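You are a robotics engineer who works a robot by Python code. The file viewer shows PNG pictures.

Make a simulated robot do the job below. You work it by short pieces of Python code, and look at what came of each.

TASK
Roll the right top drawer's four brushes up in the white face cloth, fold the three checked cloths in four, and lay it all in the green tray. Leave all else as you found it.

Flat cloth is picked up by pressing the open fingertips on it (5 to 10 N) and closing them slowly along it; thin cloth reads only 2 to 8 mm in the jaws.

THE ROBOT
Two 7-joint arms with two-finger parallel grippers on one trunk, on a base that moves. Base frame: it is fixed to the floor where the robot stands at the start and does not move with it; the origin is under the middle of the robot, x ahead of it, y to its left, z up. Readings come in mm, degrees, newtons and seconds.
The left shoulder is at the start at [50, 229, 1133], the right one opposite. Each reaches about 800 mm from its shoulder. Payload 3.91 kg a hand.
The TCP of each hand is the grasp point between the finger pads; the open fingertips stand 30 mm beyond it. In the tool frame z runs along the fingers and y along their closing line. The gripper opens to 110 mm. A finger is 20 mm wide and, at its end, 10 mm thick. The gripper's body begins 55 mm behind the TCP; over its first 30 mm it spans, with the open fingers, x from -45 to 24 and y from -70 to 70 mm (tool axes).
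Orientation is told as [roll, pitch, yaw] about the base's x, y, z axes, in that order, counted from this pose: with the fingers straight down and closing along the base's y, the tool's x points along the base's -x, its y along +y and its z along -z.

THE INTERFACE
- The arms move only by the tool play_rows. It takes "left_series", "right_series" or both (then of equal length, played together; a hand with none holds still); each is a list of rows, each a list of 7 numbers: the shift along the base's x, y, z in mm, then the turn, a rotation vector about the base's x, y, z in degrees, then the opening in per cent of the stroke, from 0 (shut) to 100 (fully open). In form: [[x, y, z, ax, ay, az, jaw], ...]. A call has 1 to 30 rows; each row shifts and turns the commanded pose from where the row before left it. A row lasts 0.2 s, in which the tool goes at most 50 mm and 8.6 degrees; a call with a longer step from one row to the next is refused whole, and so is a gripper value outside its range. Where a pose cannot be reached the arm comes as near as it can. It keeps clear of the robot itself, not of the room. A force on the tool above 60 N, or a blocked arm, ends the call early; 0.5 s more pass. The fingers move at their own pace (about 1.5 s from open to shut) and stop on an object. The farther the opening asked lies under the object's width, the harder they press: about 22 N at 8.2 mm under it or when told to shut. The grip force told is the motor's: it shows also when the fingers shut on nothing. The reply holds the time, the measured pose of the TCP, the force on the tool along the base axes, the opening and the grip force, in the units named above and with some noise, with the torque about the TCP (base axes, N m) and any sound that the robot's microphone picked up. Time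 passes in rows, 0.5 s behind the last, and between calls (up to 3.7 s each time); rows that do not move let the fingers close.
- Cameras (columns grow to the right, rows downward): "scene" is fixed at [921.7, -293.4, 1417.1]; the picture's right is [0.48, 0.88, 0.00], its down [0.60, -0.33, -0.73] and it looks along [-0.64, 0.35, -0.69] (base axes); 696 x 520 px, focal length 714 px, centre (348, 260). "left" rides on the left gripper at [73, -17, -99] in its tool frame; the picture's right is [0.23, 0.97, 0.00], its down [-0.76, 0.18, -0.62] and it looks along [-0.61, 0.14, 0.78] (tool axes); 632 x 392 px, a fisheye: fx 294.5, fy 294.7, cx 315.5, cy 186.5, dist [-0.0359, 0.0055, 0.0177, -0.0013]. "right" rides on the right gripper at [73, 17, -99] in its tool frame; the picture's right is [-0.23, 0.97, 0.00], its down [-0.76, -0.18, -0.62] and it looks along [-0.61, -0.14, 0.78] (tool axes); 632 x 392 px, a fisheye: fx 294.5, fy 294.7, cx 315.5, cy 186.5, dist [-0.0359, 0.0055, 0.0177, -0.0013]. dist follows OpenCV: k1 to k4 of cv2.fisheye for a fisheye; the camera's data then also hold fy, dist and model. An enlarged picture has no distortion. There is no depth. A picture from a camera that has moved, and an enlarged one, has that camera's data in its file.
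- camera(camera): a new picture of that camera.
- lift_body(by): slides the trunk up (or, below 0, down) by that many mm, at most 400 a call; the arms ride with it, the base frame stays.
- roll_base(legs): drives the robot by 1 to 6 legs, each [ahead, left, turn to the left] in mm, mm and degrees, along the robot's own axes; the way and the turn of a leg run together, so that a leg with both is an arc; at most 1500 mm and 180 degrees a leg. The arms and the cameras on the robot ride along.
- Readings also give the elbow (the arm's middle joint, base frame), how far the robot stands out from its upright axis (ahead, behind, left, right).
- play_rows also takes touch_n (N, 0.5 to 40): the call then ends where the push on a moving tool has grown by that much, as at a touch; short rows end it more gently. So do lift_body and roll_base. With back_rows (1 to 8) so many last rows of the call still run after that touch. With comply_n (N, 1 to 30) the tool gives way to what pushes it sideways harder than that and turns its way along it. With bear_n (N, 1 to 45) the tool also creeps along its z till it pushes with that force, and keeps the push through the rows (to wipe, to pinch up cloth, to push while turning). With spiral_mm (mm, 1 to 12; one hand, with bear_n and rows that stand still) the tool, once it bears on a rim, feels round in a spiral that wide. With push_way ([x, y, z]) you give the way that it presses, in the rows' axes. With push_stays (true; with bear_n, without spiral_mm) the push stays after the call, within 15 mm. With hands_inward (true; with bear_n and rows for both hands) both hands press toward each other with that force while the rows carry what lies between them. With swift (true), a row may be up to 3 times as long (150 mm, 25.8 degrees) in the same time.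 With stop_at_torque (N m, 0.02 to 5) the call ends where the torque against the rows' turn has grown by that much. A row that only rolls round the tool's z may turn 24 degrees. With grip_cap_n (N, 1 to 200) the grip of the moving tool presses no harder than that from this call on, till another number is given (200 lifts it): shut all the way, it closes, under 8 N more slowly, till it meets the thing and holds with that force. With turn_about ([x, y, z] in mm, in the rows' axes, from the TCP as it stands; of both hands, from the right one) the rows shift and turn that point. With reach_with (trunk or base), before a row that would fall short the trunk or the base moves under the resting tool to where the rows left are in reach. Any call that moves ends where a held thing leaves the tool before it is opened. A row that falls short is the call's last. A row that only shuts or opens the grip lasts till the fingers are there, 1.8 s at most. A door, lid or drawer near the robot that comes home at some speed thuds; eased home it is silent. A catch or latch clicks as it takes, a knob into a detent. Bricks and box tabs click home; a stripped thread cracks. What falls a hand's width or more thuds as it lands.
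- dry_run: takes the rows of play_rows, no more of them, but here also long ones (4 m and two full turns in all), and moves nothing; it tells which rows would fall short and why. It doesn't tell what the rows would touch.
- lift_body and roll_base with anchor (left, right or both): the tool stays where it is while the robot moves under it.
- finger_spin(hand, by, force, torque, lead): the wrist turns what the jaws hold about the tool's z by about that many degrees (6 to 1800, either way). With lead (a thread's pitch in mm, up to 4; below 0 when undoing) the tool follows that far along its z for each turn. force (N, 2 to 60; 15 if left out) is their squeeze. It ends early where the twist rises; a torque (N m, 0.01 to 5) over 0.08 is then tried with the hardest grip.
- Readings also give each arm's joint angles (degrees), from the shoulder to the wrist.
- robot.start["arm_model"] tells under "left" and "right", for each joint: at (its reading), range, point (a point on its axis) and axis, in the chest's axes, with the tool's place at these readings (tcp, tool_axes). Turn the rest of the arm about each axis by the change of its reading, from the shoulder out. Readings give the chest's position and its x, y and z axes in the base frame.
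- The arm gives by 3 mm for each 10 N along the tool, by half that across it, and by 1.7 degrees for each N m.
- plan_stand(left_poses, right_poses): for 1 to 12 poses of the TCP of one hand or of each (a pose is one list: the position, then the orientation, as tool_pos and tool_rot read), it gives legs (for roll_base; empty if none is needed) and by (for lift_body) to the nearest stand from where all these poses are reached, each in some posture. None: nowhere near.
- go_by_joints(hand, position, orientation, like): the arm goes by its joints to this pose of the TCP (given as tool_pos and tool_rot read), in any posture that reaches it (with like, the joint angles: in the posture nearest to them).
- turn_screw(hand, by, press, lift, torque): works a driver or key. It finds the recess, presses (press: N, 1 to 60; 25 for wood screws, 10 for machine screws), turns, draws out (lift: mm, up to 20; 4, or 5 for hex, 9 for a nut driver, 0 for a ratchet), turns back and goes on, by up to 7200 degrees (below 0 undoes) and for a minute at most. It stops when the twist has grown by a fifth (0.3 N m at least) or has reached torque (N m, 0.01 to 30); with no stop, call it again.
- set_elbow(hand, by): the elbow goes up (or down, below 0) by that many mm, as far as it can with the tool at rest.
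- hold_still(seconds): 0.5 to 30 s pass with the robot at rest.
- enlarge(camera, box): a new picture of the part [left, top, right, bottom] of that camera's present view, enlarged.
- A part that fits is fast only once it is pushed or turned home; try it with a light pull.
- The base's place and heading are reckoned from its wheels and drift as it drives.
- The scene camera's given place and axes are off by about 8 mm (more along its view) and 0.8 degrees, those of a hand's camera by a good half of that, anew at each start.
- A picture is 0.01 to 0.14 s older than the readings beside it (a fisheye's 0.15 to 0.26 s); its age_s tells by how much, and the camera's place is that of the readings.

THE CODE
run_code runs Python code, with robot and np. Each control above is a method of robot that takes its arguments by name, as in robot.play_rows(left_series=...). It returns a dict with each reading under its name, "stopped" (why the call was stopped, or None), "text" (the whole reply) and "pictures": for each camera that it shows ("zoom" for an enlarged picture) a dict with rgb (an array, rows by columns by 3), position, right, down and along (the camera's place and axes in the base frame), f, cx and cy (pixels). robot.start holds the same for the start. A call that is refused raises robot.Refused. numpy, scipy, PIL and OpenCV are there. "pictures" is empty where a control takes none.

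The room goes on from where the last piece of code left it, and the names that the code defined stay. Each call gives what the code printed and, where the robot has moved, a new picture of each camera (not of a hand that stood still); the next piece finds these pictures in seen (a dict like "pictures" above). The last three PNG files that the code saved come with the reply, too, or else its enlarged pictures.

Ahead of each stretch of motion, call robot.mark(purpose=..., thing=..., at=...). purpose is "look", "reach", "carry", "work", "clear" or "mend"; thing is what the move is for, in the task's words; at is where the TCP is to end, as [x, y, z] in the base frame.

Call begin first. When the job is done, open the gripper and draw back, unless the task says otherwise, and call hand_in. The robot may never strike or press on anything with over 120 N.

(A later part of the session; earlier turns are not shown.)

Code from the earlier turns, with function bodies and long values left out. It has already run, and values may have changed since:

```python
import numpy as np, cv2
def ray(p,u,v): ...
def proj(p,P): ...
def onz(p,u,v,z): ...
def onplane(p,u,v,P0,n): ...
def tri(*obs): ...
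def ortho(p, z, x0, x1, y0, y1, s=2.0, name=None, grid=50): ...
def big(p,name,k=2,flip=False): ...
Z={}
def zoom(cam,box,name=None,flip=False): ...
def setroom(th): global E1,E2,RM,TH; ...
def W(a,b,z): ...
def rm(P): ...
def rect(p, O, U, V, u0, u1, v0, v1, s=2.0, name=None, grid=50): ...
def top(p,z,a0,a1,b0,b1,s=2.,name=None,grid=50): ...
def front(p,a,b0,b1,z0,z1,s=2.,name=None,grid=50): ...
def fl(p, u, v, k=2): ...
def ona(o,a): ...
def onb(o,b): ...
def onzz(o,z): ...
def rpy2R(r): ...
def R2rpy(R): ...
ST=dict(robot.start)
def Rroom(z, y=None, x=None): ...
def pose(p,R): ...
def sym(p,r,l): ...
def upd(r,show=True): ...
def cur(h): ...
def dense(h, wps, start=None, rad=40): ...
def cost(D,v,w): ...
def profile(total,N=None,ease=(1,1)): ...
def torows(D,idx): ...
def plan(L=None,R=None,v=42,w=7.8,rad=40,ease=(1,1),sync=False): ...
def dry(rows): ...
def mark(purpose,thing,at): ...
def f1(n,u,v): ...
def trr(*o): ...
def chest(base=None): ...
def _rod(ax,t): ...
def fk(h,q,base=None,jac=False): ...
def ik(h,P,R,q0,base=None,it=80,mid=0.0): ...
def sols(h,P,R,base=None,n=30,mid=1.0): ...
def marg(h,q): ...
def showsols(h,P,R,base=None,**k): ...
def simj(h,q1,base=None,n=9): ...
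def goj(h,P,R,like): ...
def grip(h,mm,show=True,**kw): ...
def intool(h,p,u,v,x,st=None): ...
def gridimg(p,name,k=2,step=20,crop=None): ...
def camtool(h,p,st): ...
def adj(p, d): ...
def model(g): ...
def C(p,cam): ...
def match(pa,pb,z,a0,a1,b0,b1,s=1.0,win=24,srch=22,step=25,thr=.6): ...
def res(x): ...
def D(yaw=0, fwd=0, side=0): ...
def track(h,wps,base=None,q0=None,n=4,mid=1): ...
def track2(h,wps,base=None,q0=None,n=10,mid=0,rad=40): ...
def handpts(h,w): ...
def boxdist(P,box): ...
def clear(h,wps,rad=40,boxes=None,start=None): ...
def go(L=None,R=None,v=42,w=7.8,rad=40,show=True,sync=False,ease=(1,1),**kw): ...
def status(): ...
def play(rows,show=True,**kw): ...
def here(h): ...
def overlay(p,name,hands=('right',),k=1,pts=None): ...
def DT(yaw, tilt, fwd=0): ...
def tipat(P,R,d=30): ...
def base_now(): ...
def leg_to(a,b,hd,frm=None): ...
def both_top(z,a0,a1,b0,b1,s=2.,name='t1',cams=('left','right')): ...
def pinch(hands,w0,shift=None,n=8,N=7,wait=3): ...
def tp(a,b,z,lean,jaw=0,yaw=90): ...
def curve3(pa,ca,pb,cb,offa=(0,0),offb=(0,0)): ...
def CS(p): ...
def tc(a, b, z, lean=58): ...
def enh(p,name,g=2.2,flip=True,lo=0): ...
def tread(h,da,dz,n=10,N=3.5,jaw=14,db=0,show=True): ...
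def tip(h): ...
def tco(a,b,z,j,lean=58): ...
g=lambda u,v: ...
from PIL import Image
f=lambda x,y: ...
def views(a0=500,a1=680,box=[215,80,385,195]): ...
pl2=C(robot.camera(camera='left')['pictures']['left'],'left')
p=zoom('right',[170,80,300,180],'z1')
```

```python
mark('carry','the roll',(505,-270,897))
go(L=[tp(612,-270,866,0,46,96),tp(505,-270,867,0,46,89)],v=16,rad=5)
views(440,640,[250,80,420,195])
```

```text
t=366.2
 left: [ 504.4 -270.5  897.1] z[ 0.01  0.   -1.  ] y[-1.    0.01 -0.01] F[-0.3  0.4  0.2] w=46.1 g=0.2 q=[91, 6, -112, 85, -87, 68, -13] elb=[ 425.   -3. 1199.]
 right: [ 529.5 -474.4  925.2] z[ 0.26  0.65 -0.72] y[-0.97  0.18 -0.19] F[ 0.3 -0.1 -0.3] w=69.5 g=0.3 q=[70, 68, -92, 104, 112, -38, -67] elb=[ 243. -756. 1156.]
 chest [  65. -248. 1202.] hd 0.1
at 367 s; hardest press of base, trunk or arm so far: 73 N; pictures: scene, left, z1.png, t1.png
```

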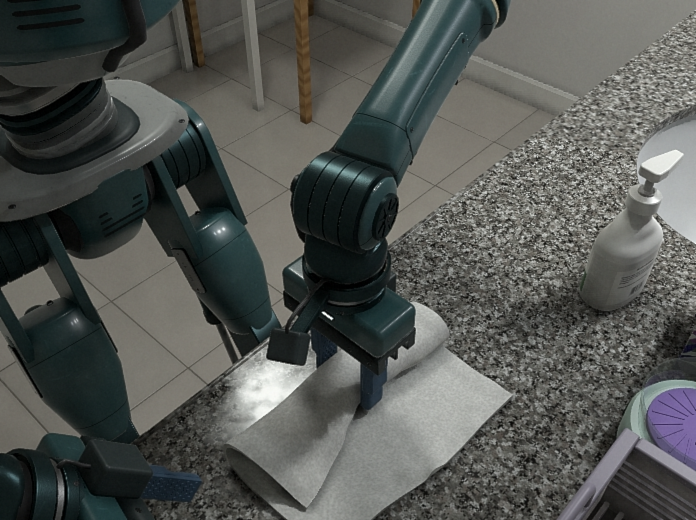

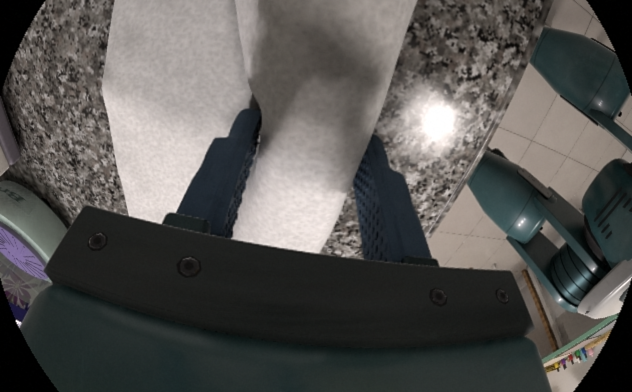

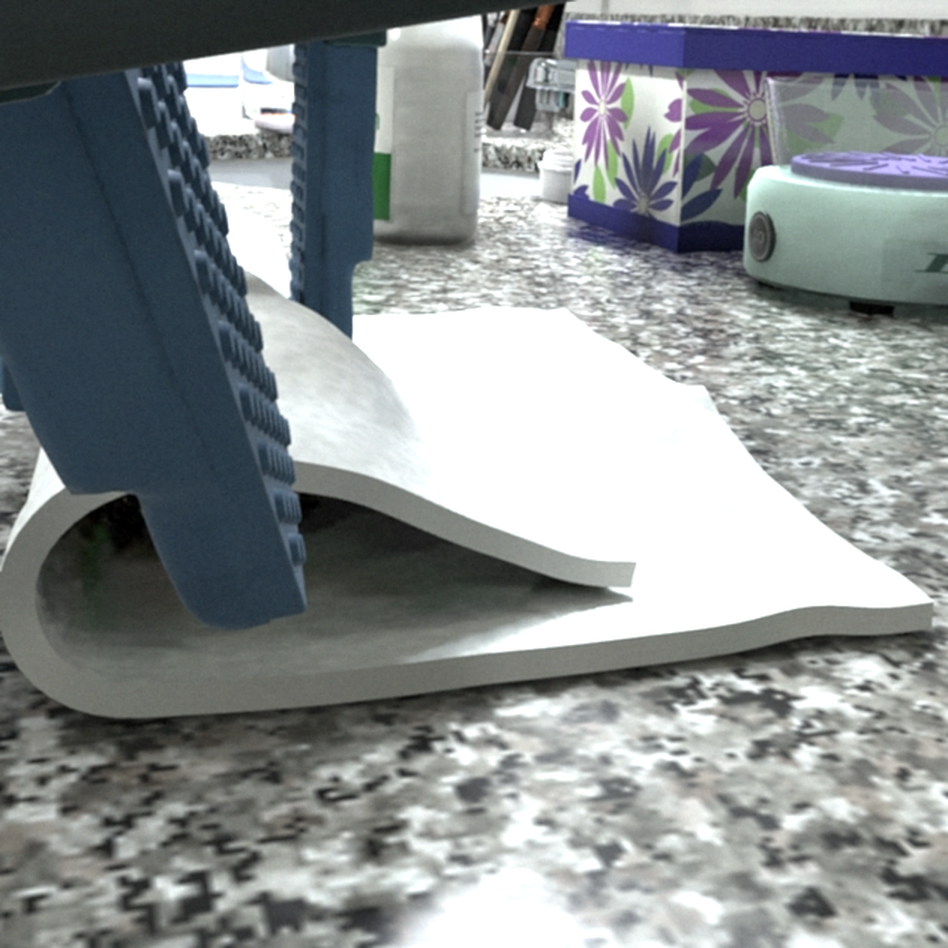

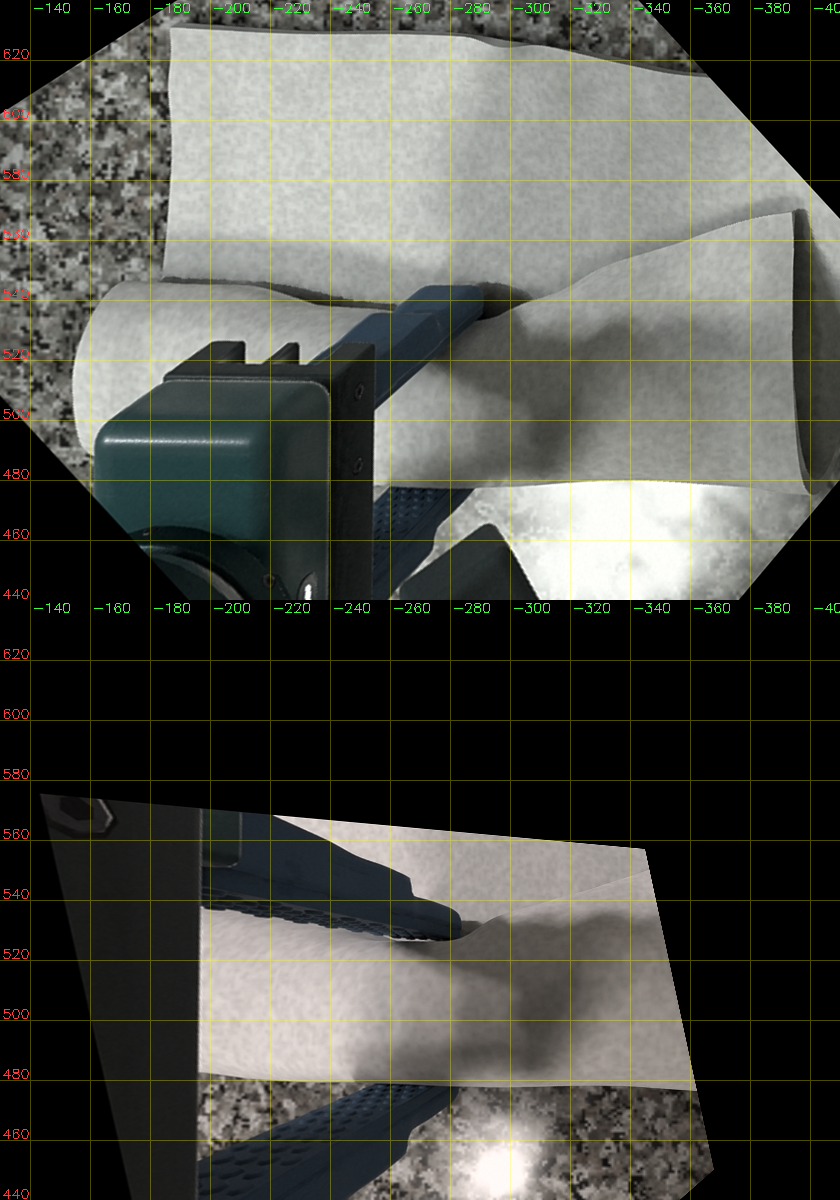

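```python
p=zoom('scene',[320,320,460,460],'z1'); enh(p,'z1',2.0,False,30)
p=zoom('left',[170,0,330,160],'z2'); enh(p,'z2',1.8,True,30)
p=zoom('right',[330,80,450,190],'z3'); enh(p,'z3',2.5,True)
```

```text
at 367 s; hardest press of base, trunk or arm so far: 73 N; pictures: z1.png, z2.png, z3.png
```

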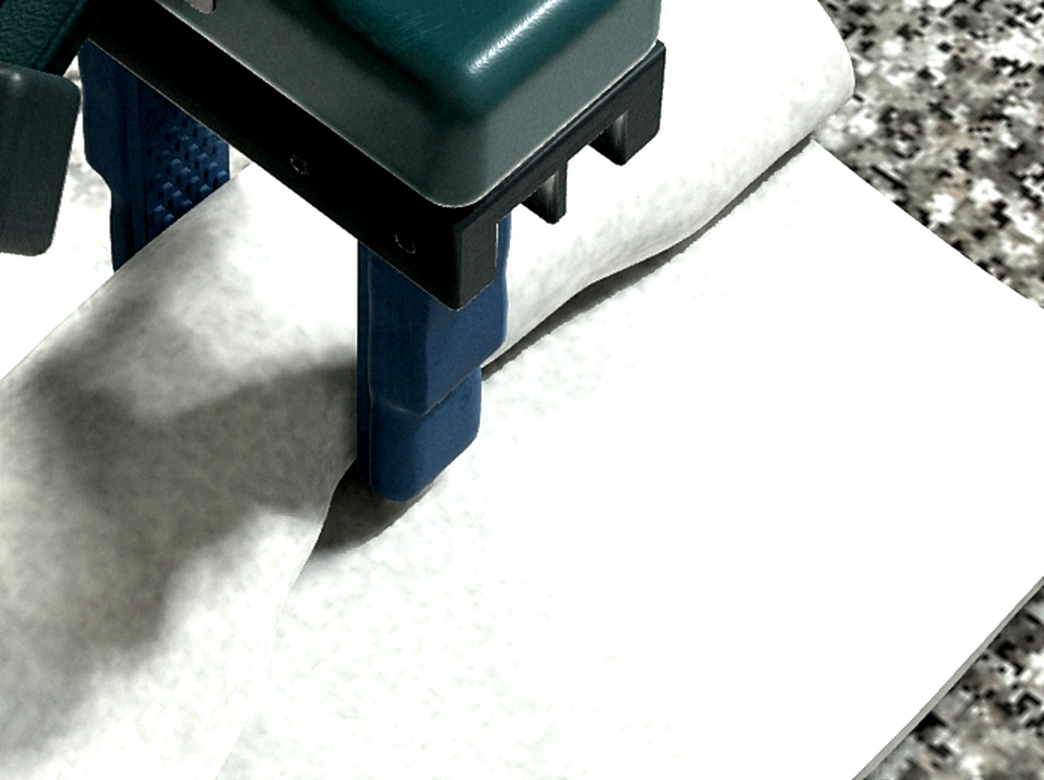

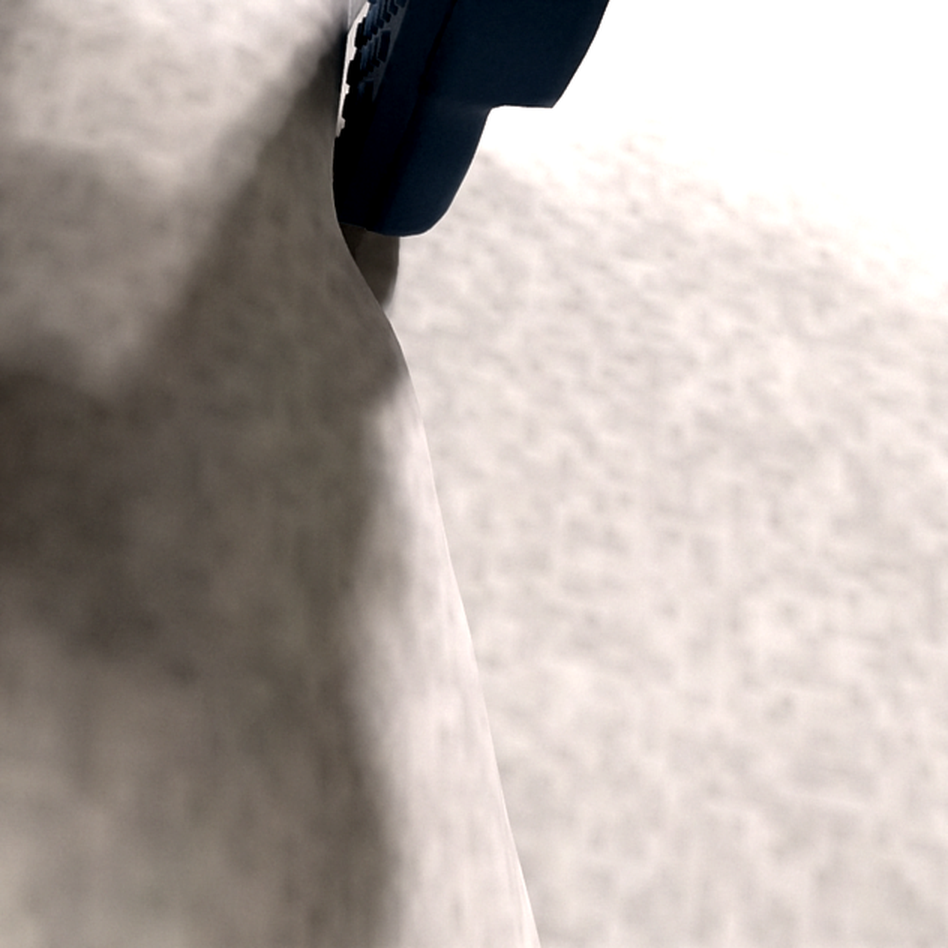

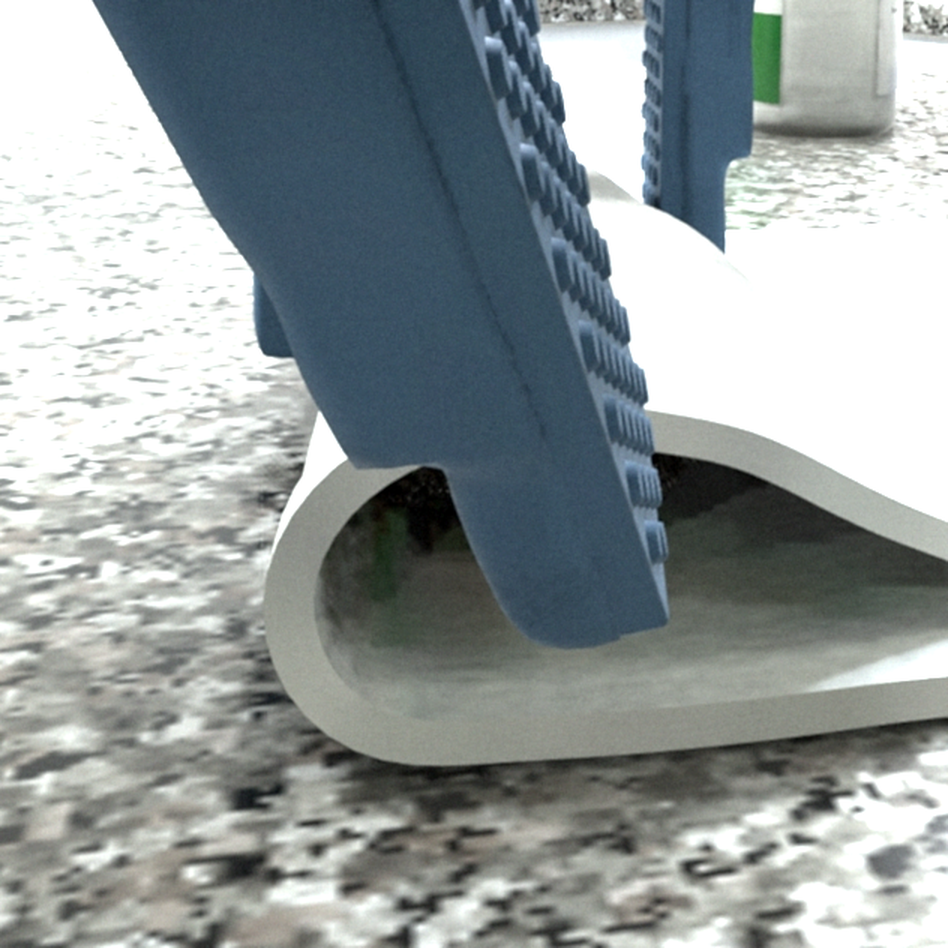

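```python
mark('clear','the roll',(503,-270,896))
go(L=[tp(503,-270,866,0,64,89)],v=2,show=False)
grip('left',64)
p=zoom('scene',[300,320,460,480],'z1'); enh(p,'z1',1.5,False,20)
p=zoom('left',[150,0,350,200],'z2'); enh(p,'z2',1.5,True,30)
```

```text
t=367.8
 left: [ 503.5 -270.4  896.2] z[-0. -0. -1.] y[-1.    0.01  0.  ] F[-0.4  0.4  0.2] w=64.3 g=0.1 q=[91, 6, -112, 85, -87, 68, -13] elb=[ 425.   -2. 1197.]
 right: [ 529.5 -474.4  925.2] z[ 0.26  0.65 -0.72] y[-0.97  0.18 -0.19] F[ 0.3 -0.1 -0.3] w=69.5 g=0.1 q=[70, 68, -92, 104, 112, -38, -67] elb=[ 243. -756. 1156.]
 chest [  65. -248. 1202.] hd 0.1
at 368 s; hardest press of base, trunk or arm so far: 73 N; pictures: scene, left, z1.png, z2.png
```

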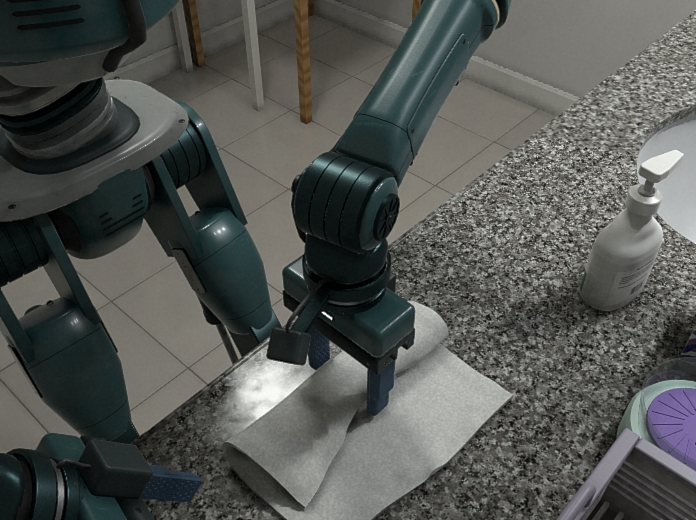

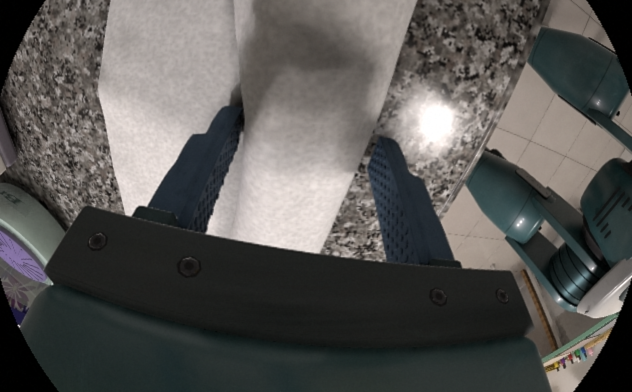

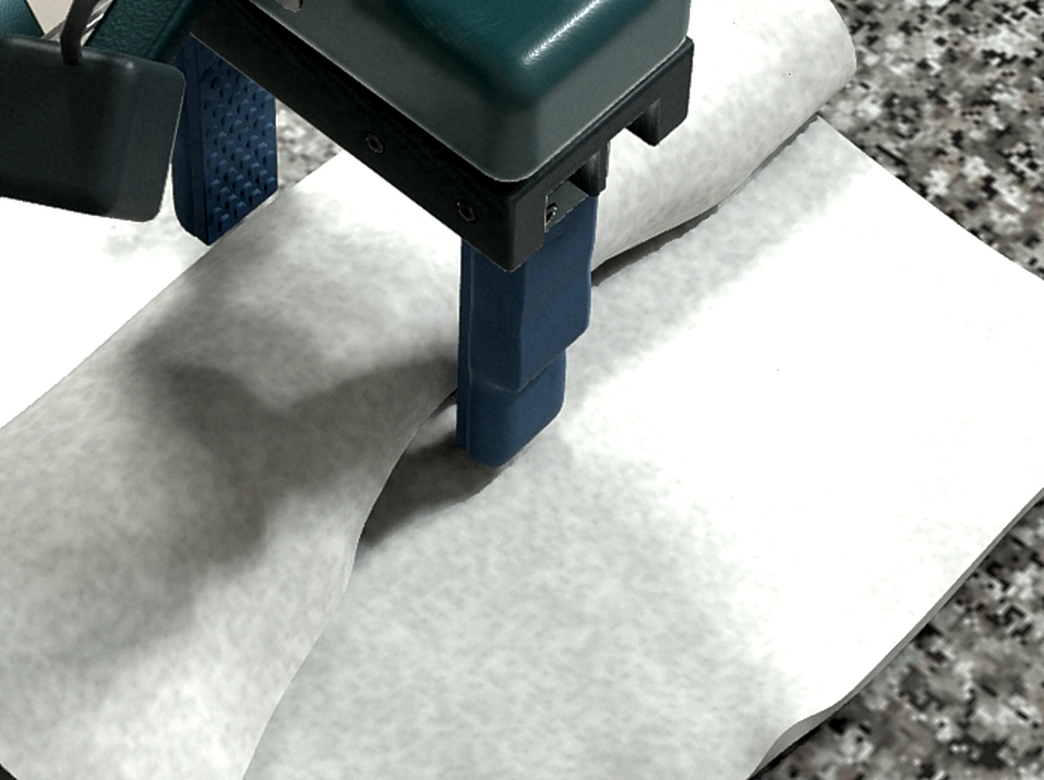

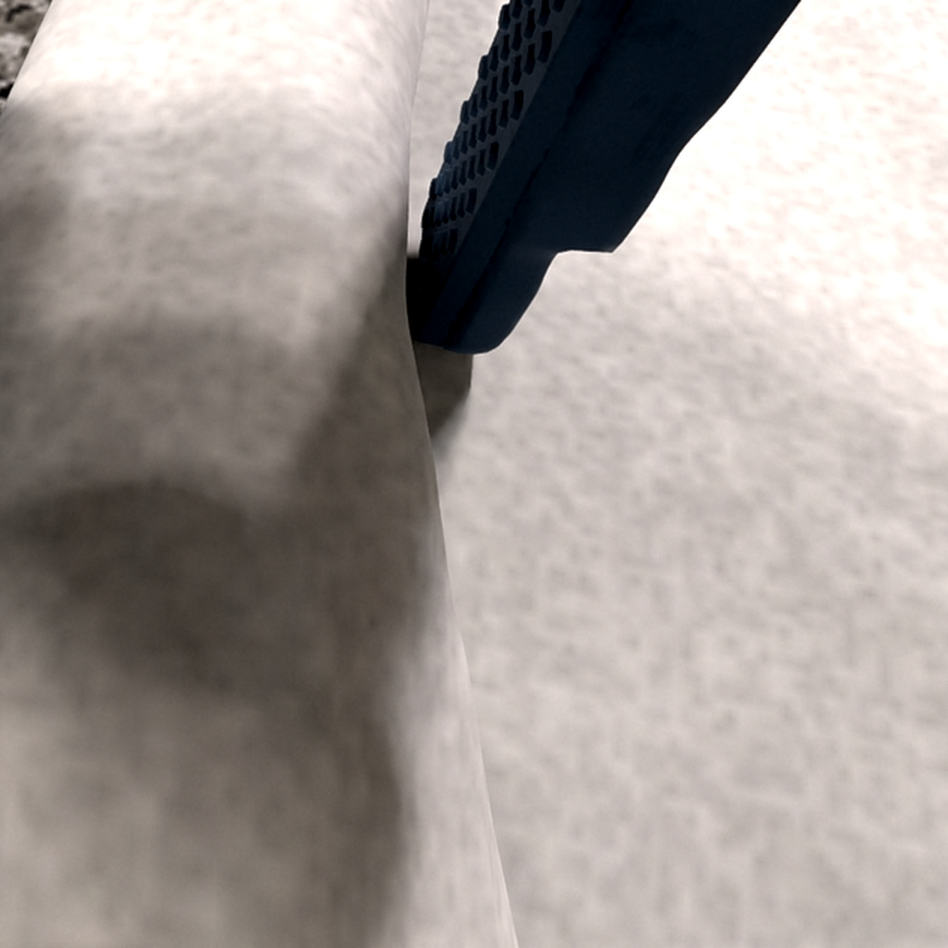

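```python
mark('work','roll up the face cloth',(508,-255,925))
go(L=[tp(505,-270,880,0,66,89),tp(505,-268,902,0,64,89),tp(505,-256,903,-4,16,89),tp(505,-255,895,-4,16,89)],rad=6,v=25)
views(440,640,[260,80,450,195])
p=zoom('scene',[300,320,460,480],'z2'); enh(p,'z2',1.5,False,20)
```

```text
t=369.6
 left: [ 507.1 -254.3  924.7] z[-0.07  0.   -1.  ] y[-1.    0.02  0.07] F[-0.5  0.3  0.4] w=15.6 g=0.0 q=[93, 9, -110, 85, -81, 72, -19] elb=[ 424.   12. 1212.]
 right: [ 529.4 -474.4  925.2] z[ 0.26  0.65 -0.72] y[-0.97  0.18 -0.19] F[ 0.3 -0.1 -0.2] w=69.5 g=0.0 q=[70, 68, -92, 104, 112, -38, -67] elb=[ 243. -756. 1156.]
 chest [  65. -248. 1202.] hd 0.1
at 370 s; hardest press of base, trunk or arm so far: 73 N; pictures: scene, left, z1.png, t1.png, z2.png
```

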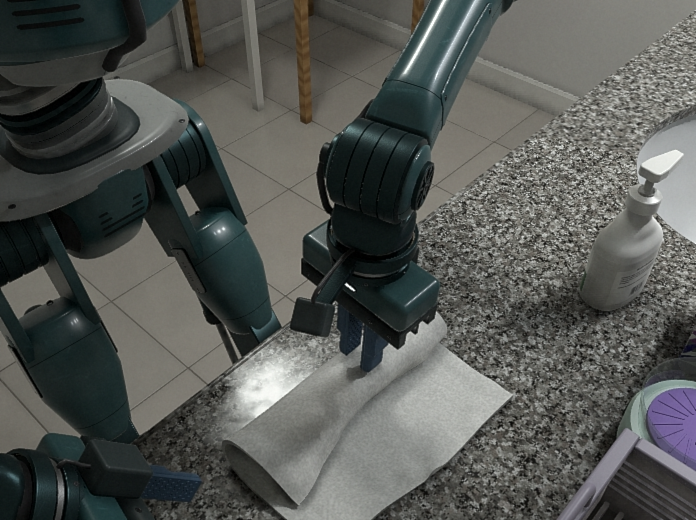

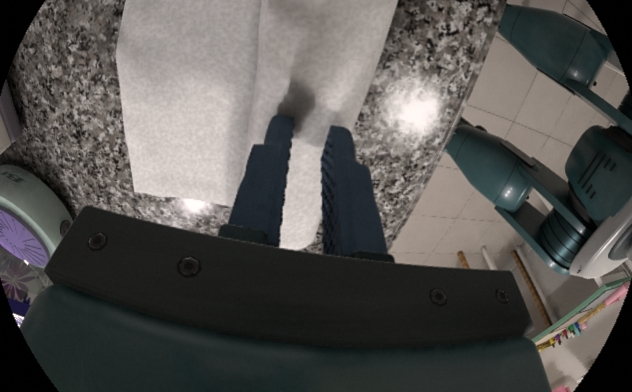

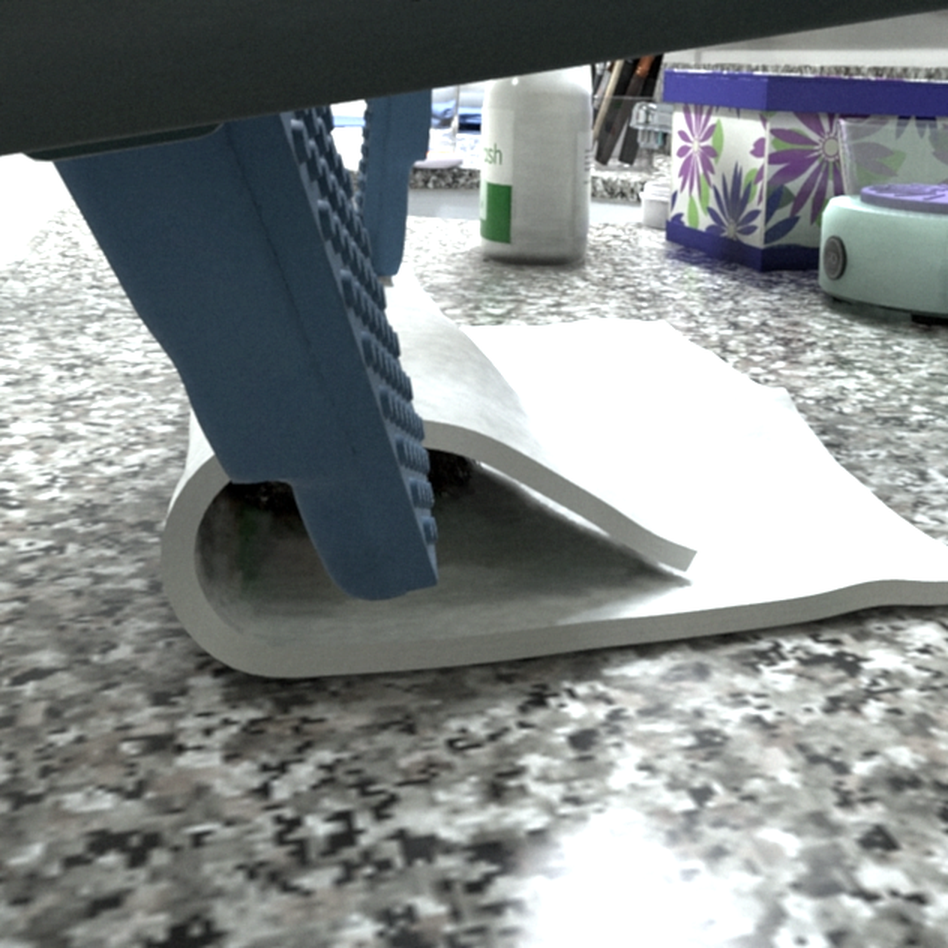

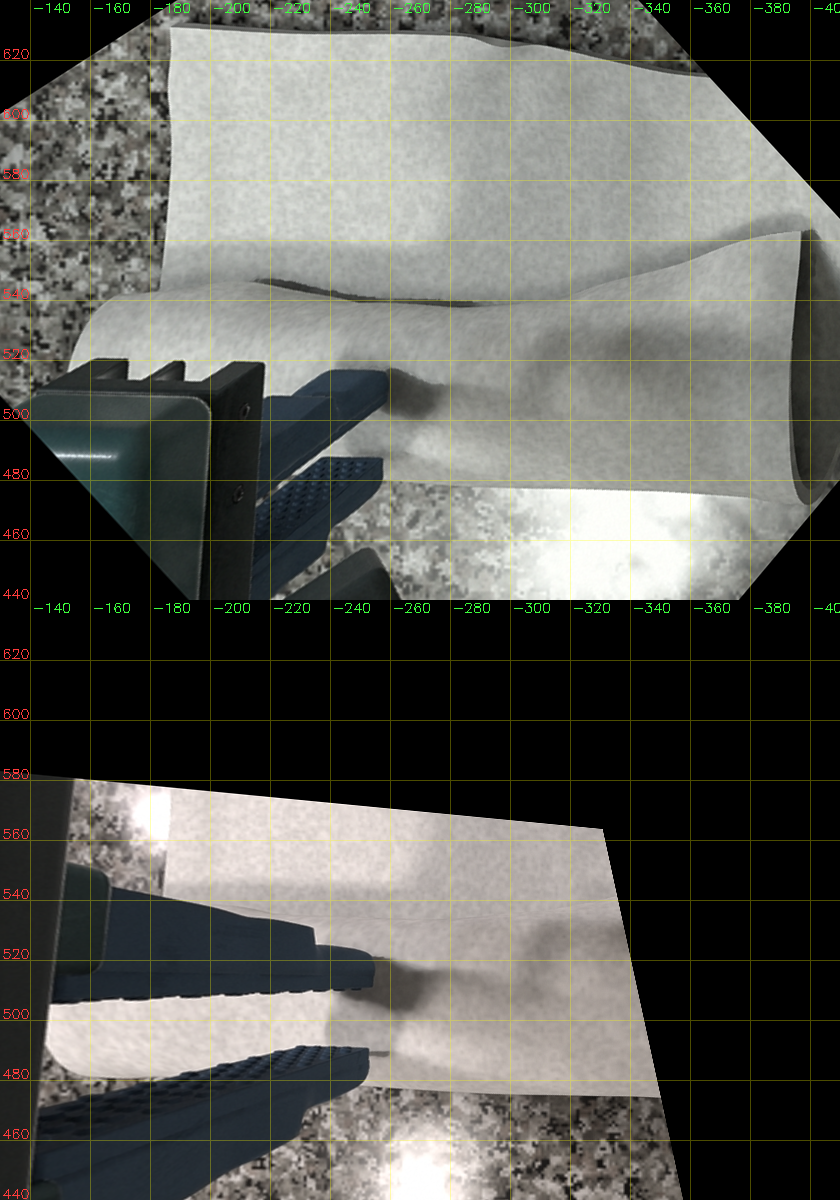

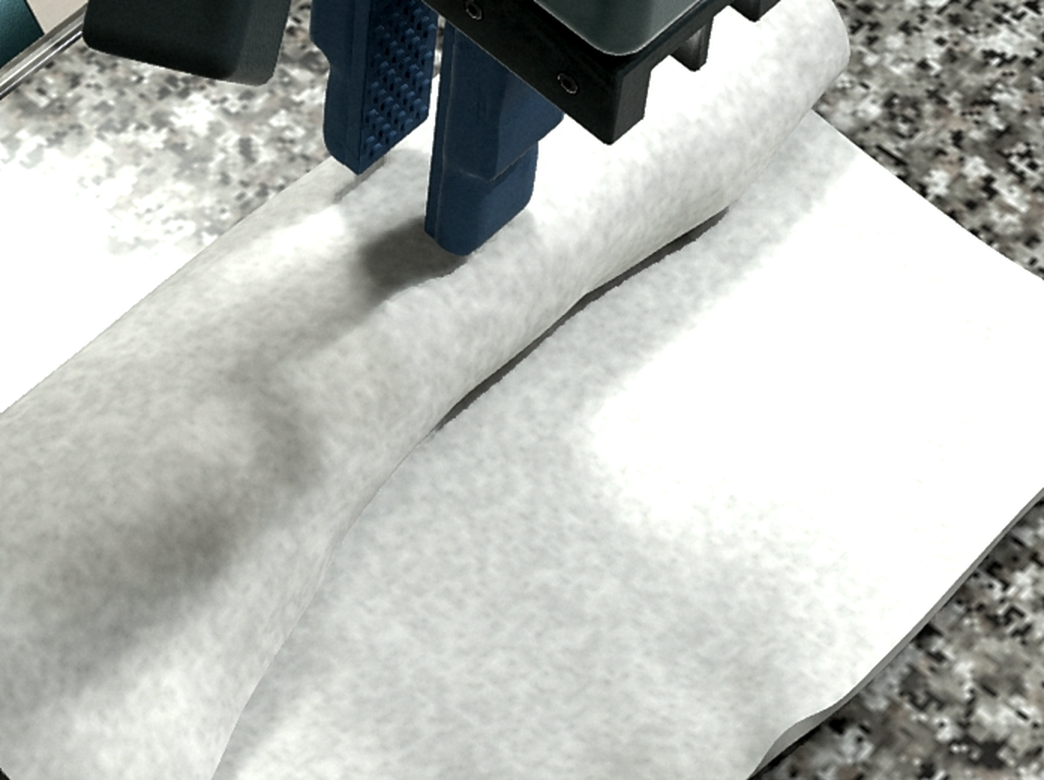

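```python
mark('work','roll up the face cloth',(556,-255,913))
r=play({'left_series':[[0,0,-3,0,0,0,16/1.1]]*6},touch_n=1.5,show=False)
print(tip('left'),ST['left_force'])
tread('left',48,1,n=9,N=3,jaw=16)
print(tip('left'))
views(470,650,[240,80,420,195])
```

```text
|  stopped in row 3 (left hand): the force on the tool changed by as much as was asked; the commanded pose now lies on the row's line, as far along as the tool got
[ 504.7 -254.5  892.1] [-0.7, 0.5, 0.2]
t=373.1
 left: [ 554.9 -253.5  916.2] z[-0.07  0.   -1.  ] y[-1.    0.02  0.07] F[-0.9  1.1  2.9] w=15.5 g=0.0 q=[90, 6, -110, 71, -79, 74, -28] elb=[ 425.   -6. 1197.]
 right: [ 529.3 -474.4  925.2] z[ 0.26  0.65 -0.72] y[-0.96  0.18 -0.19] F[ 0.3 -0.2 -0.2] w=69.5 g=0.1 q=[70, 68, -92, 104, 112, -38, -67] elb=[ 243. -756. 1156.]
 chest [  65. -248. 1202.] hd 0.1
[ 552.8 -253.4  886.3]
at 373 s; hardest press of base, trunk or arm so far: 73 N; pictures: scene, left, z1.png, t1.png
```

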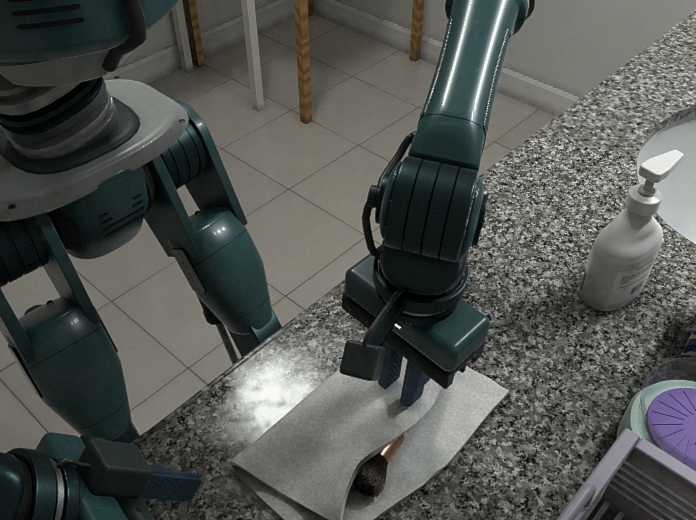

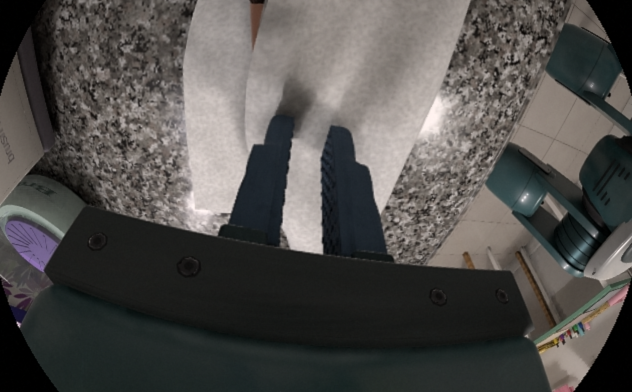

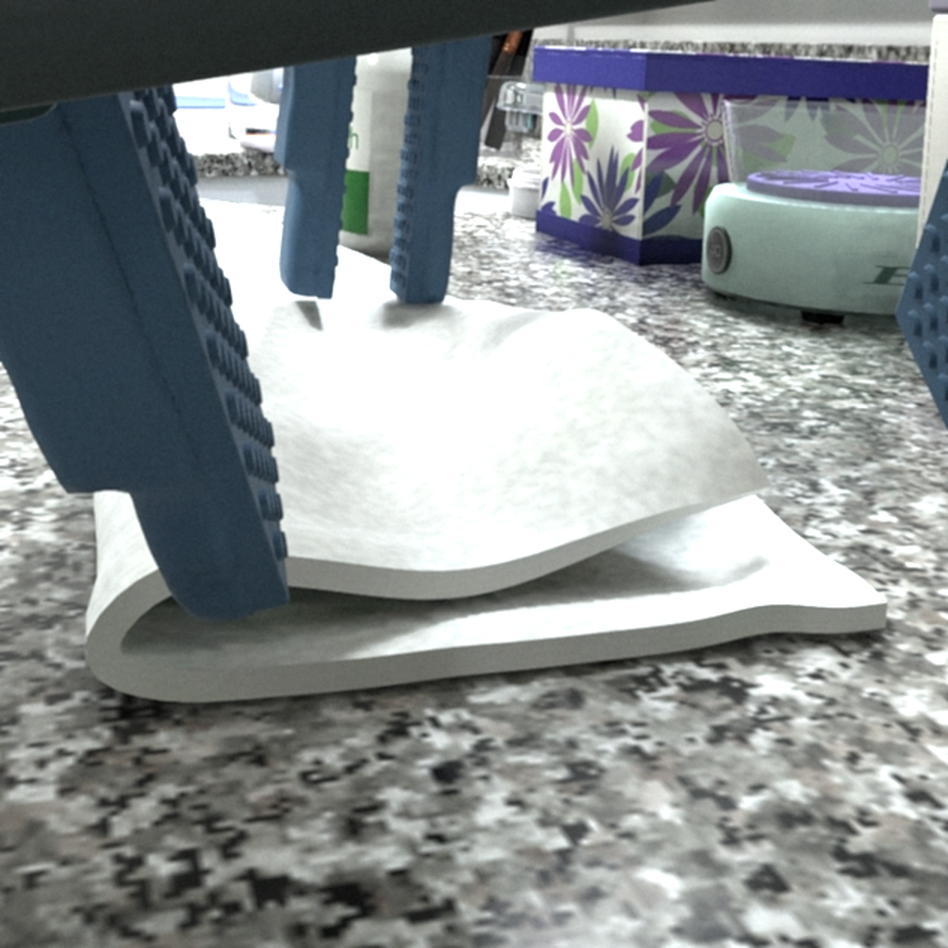

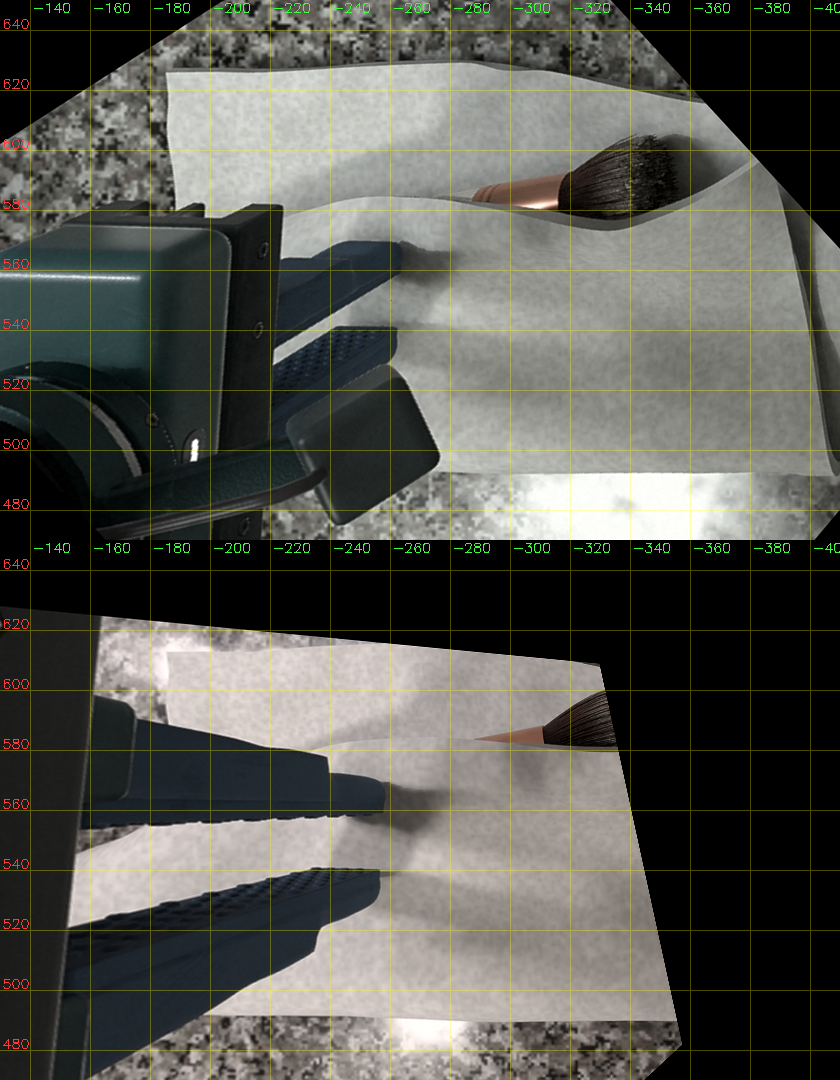

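```python
p=zoom('scene',[300,360,500,520],'z1'); enh(p,'z1',1.6,False,10)
p=zoom('left',[170,0,420,260],'z2'); enh(p,'z2',1.3,True,20)
ps=CS(Z['z1']); pl=C(Z['z2'],'left')
pr=C(zoom('right',[240,90,340,170],'z3'),'right'); enh(Z['z3'],'z3',1.4,True)
```

```text
at 373 s; hardest press of base, trunk or arm so far: 73 N; pictures: z1.png, z2.png, z3.png
```

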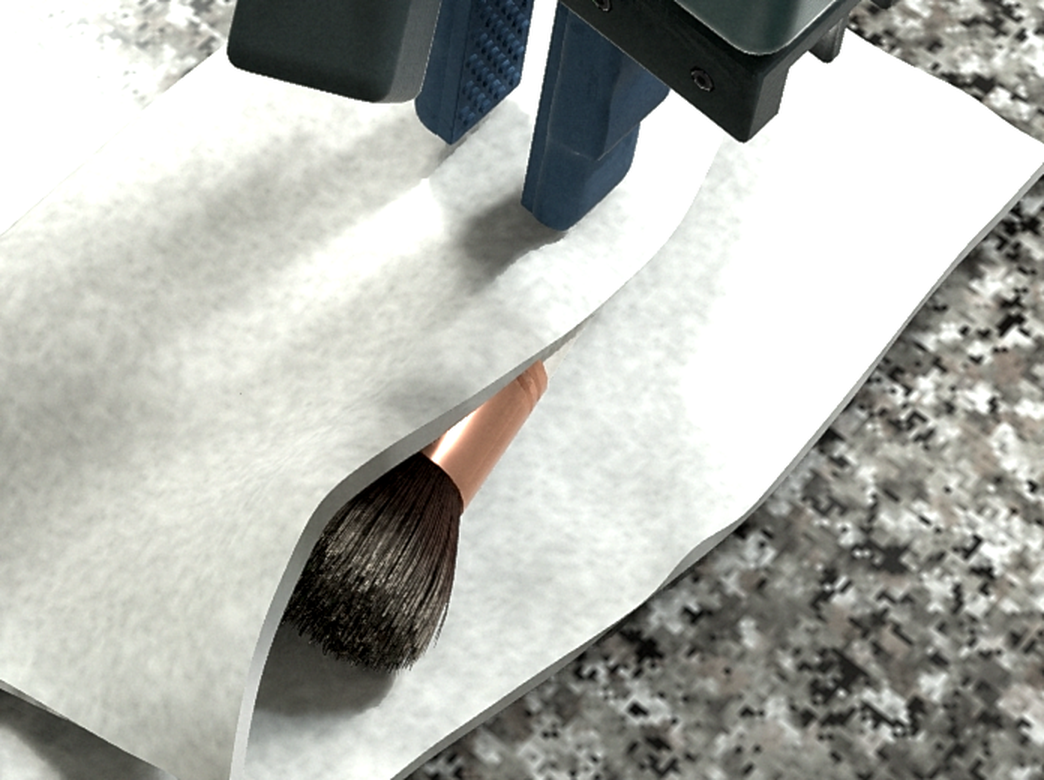

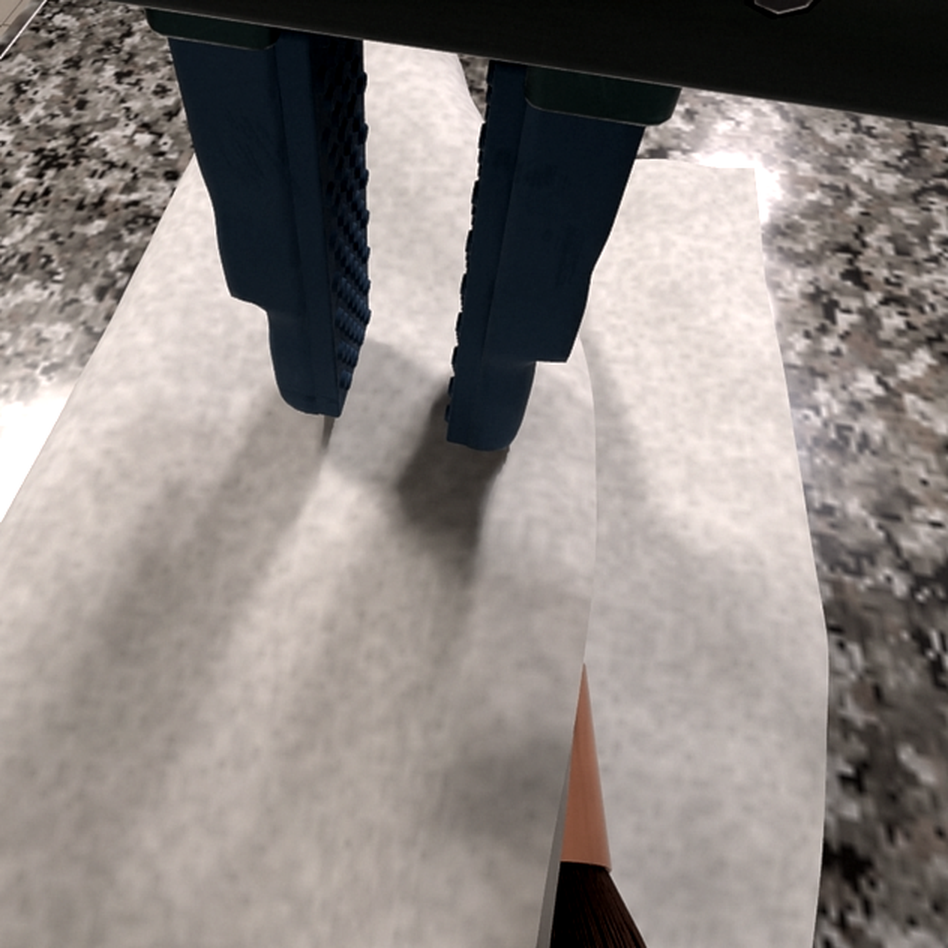

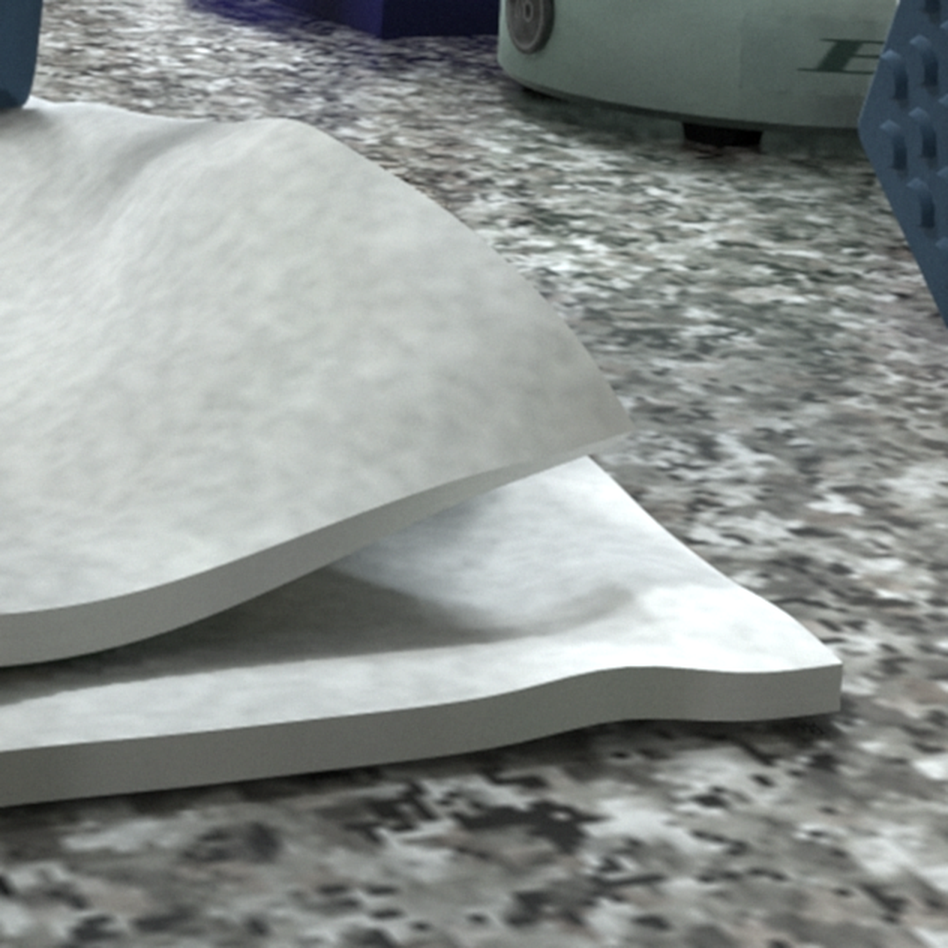

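```python
mark('mend','white brush back into the fold',(570,-285,895))
go(L=[tp(554,-254,904,-4,14,89),tp(606,-285,905,-10,0,92),tp(606,-285,867,-10,0,92)],rad=12,show=False)
print(tip('left'),ST['left_force'])
go(L=[tp(566,-285,867,-10,0,91)],v=8)
views(450,650,[260,80,450,195])
```

```text
[ 606.  -285.4  866.2] [-0.6, 0.6, 0.4]
t=376.6
 left: [ 571.4 -285.7  896.4] z[-0.17 -0.   -0.99] y[-0.99 -0.01  0.17] F[-0.2  0.5  0.3] w=0.0 g=17.4 q=[84, -5, -107, 50, -75, 79, -37] elb=[ 420.  -63. 1166.]
 right: [ 529.4 -474.4  925.2] z[ 0.26  0.65 -0.72] y[-0.97  0.18 -0.19] F[ 0.2 -0.3 -0.1] w=69.5 g=0.0 q=[70, 68, -92, 104, 112, -38, -67] elb=[ 243. -756. 1156.]
 chest [  65. -248. 1202.] hd 0.1
at 377 s; hardest press of base, trunk or arm so far: 73 N; pictures: scene, left, z1.png, t1.png
```

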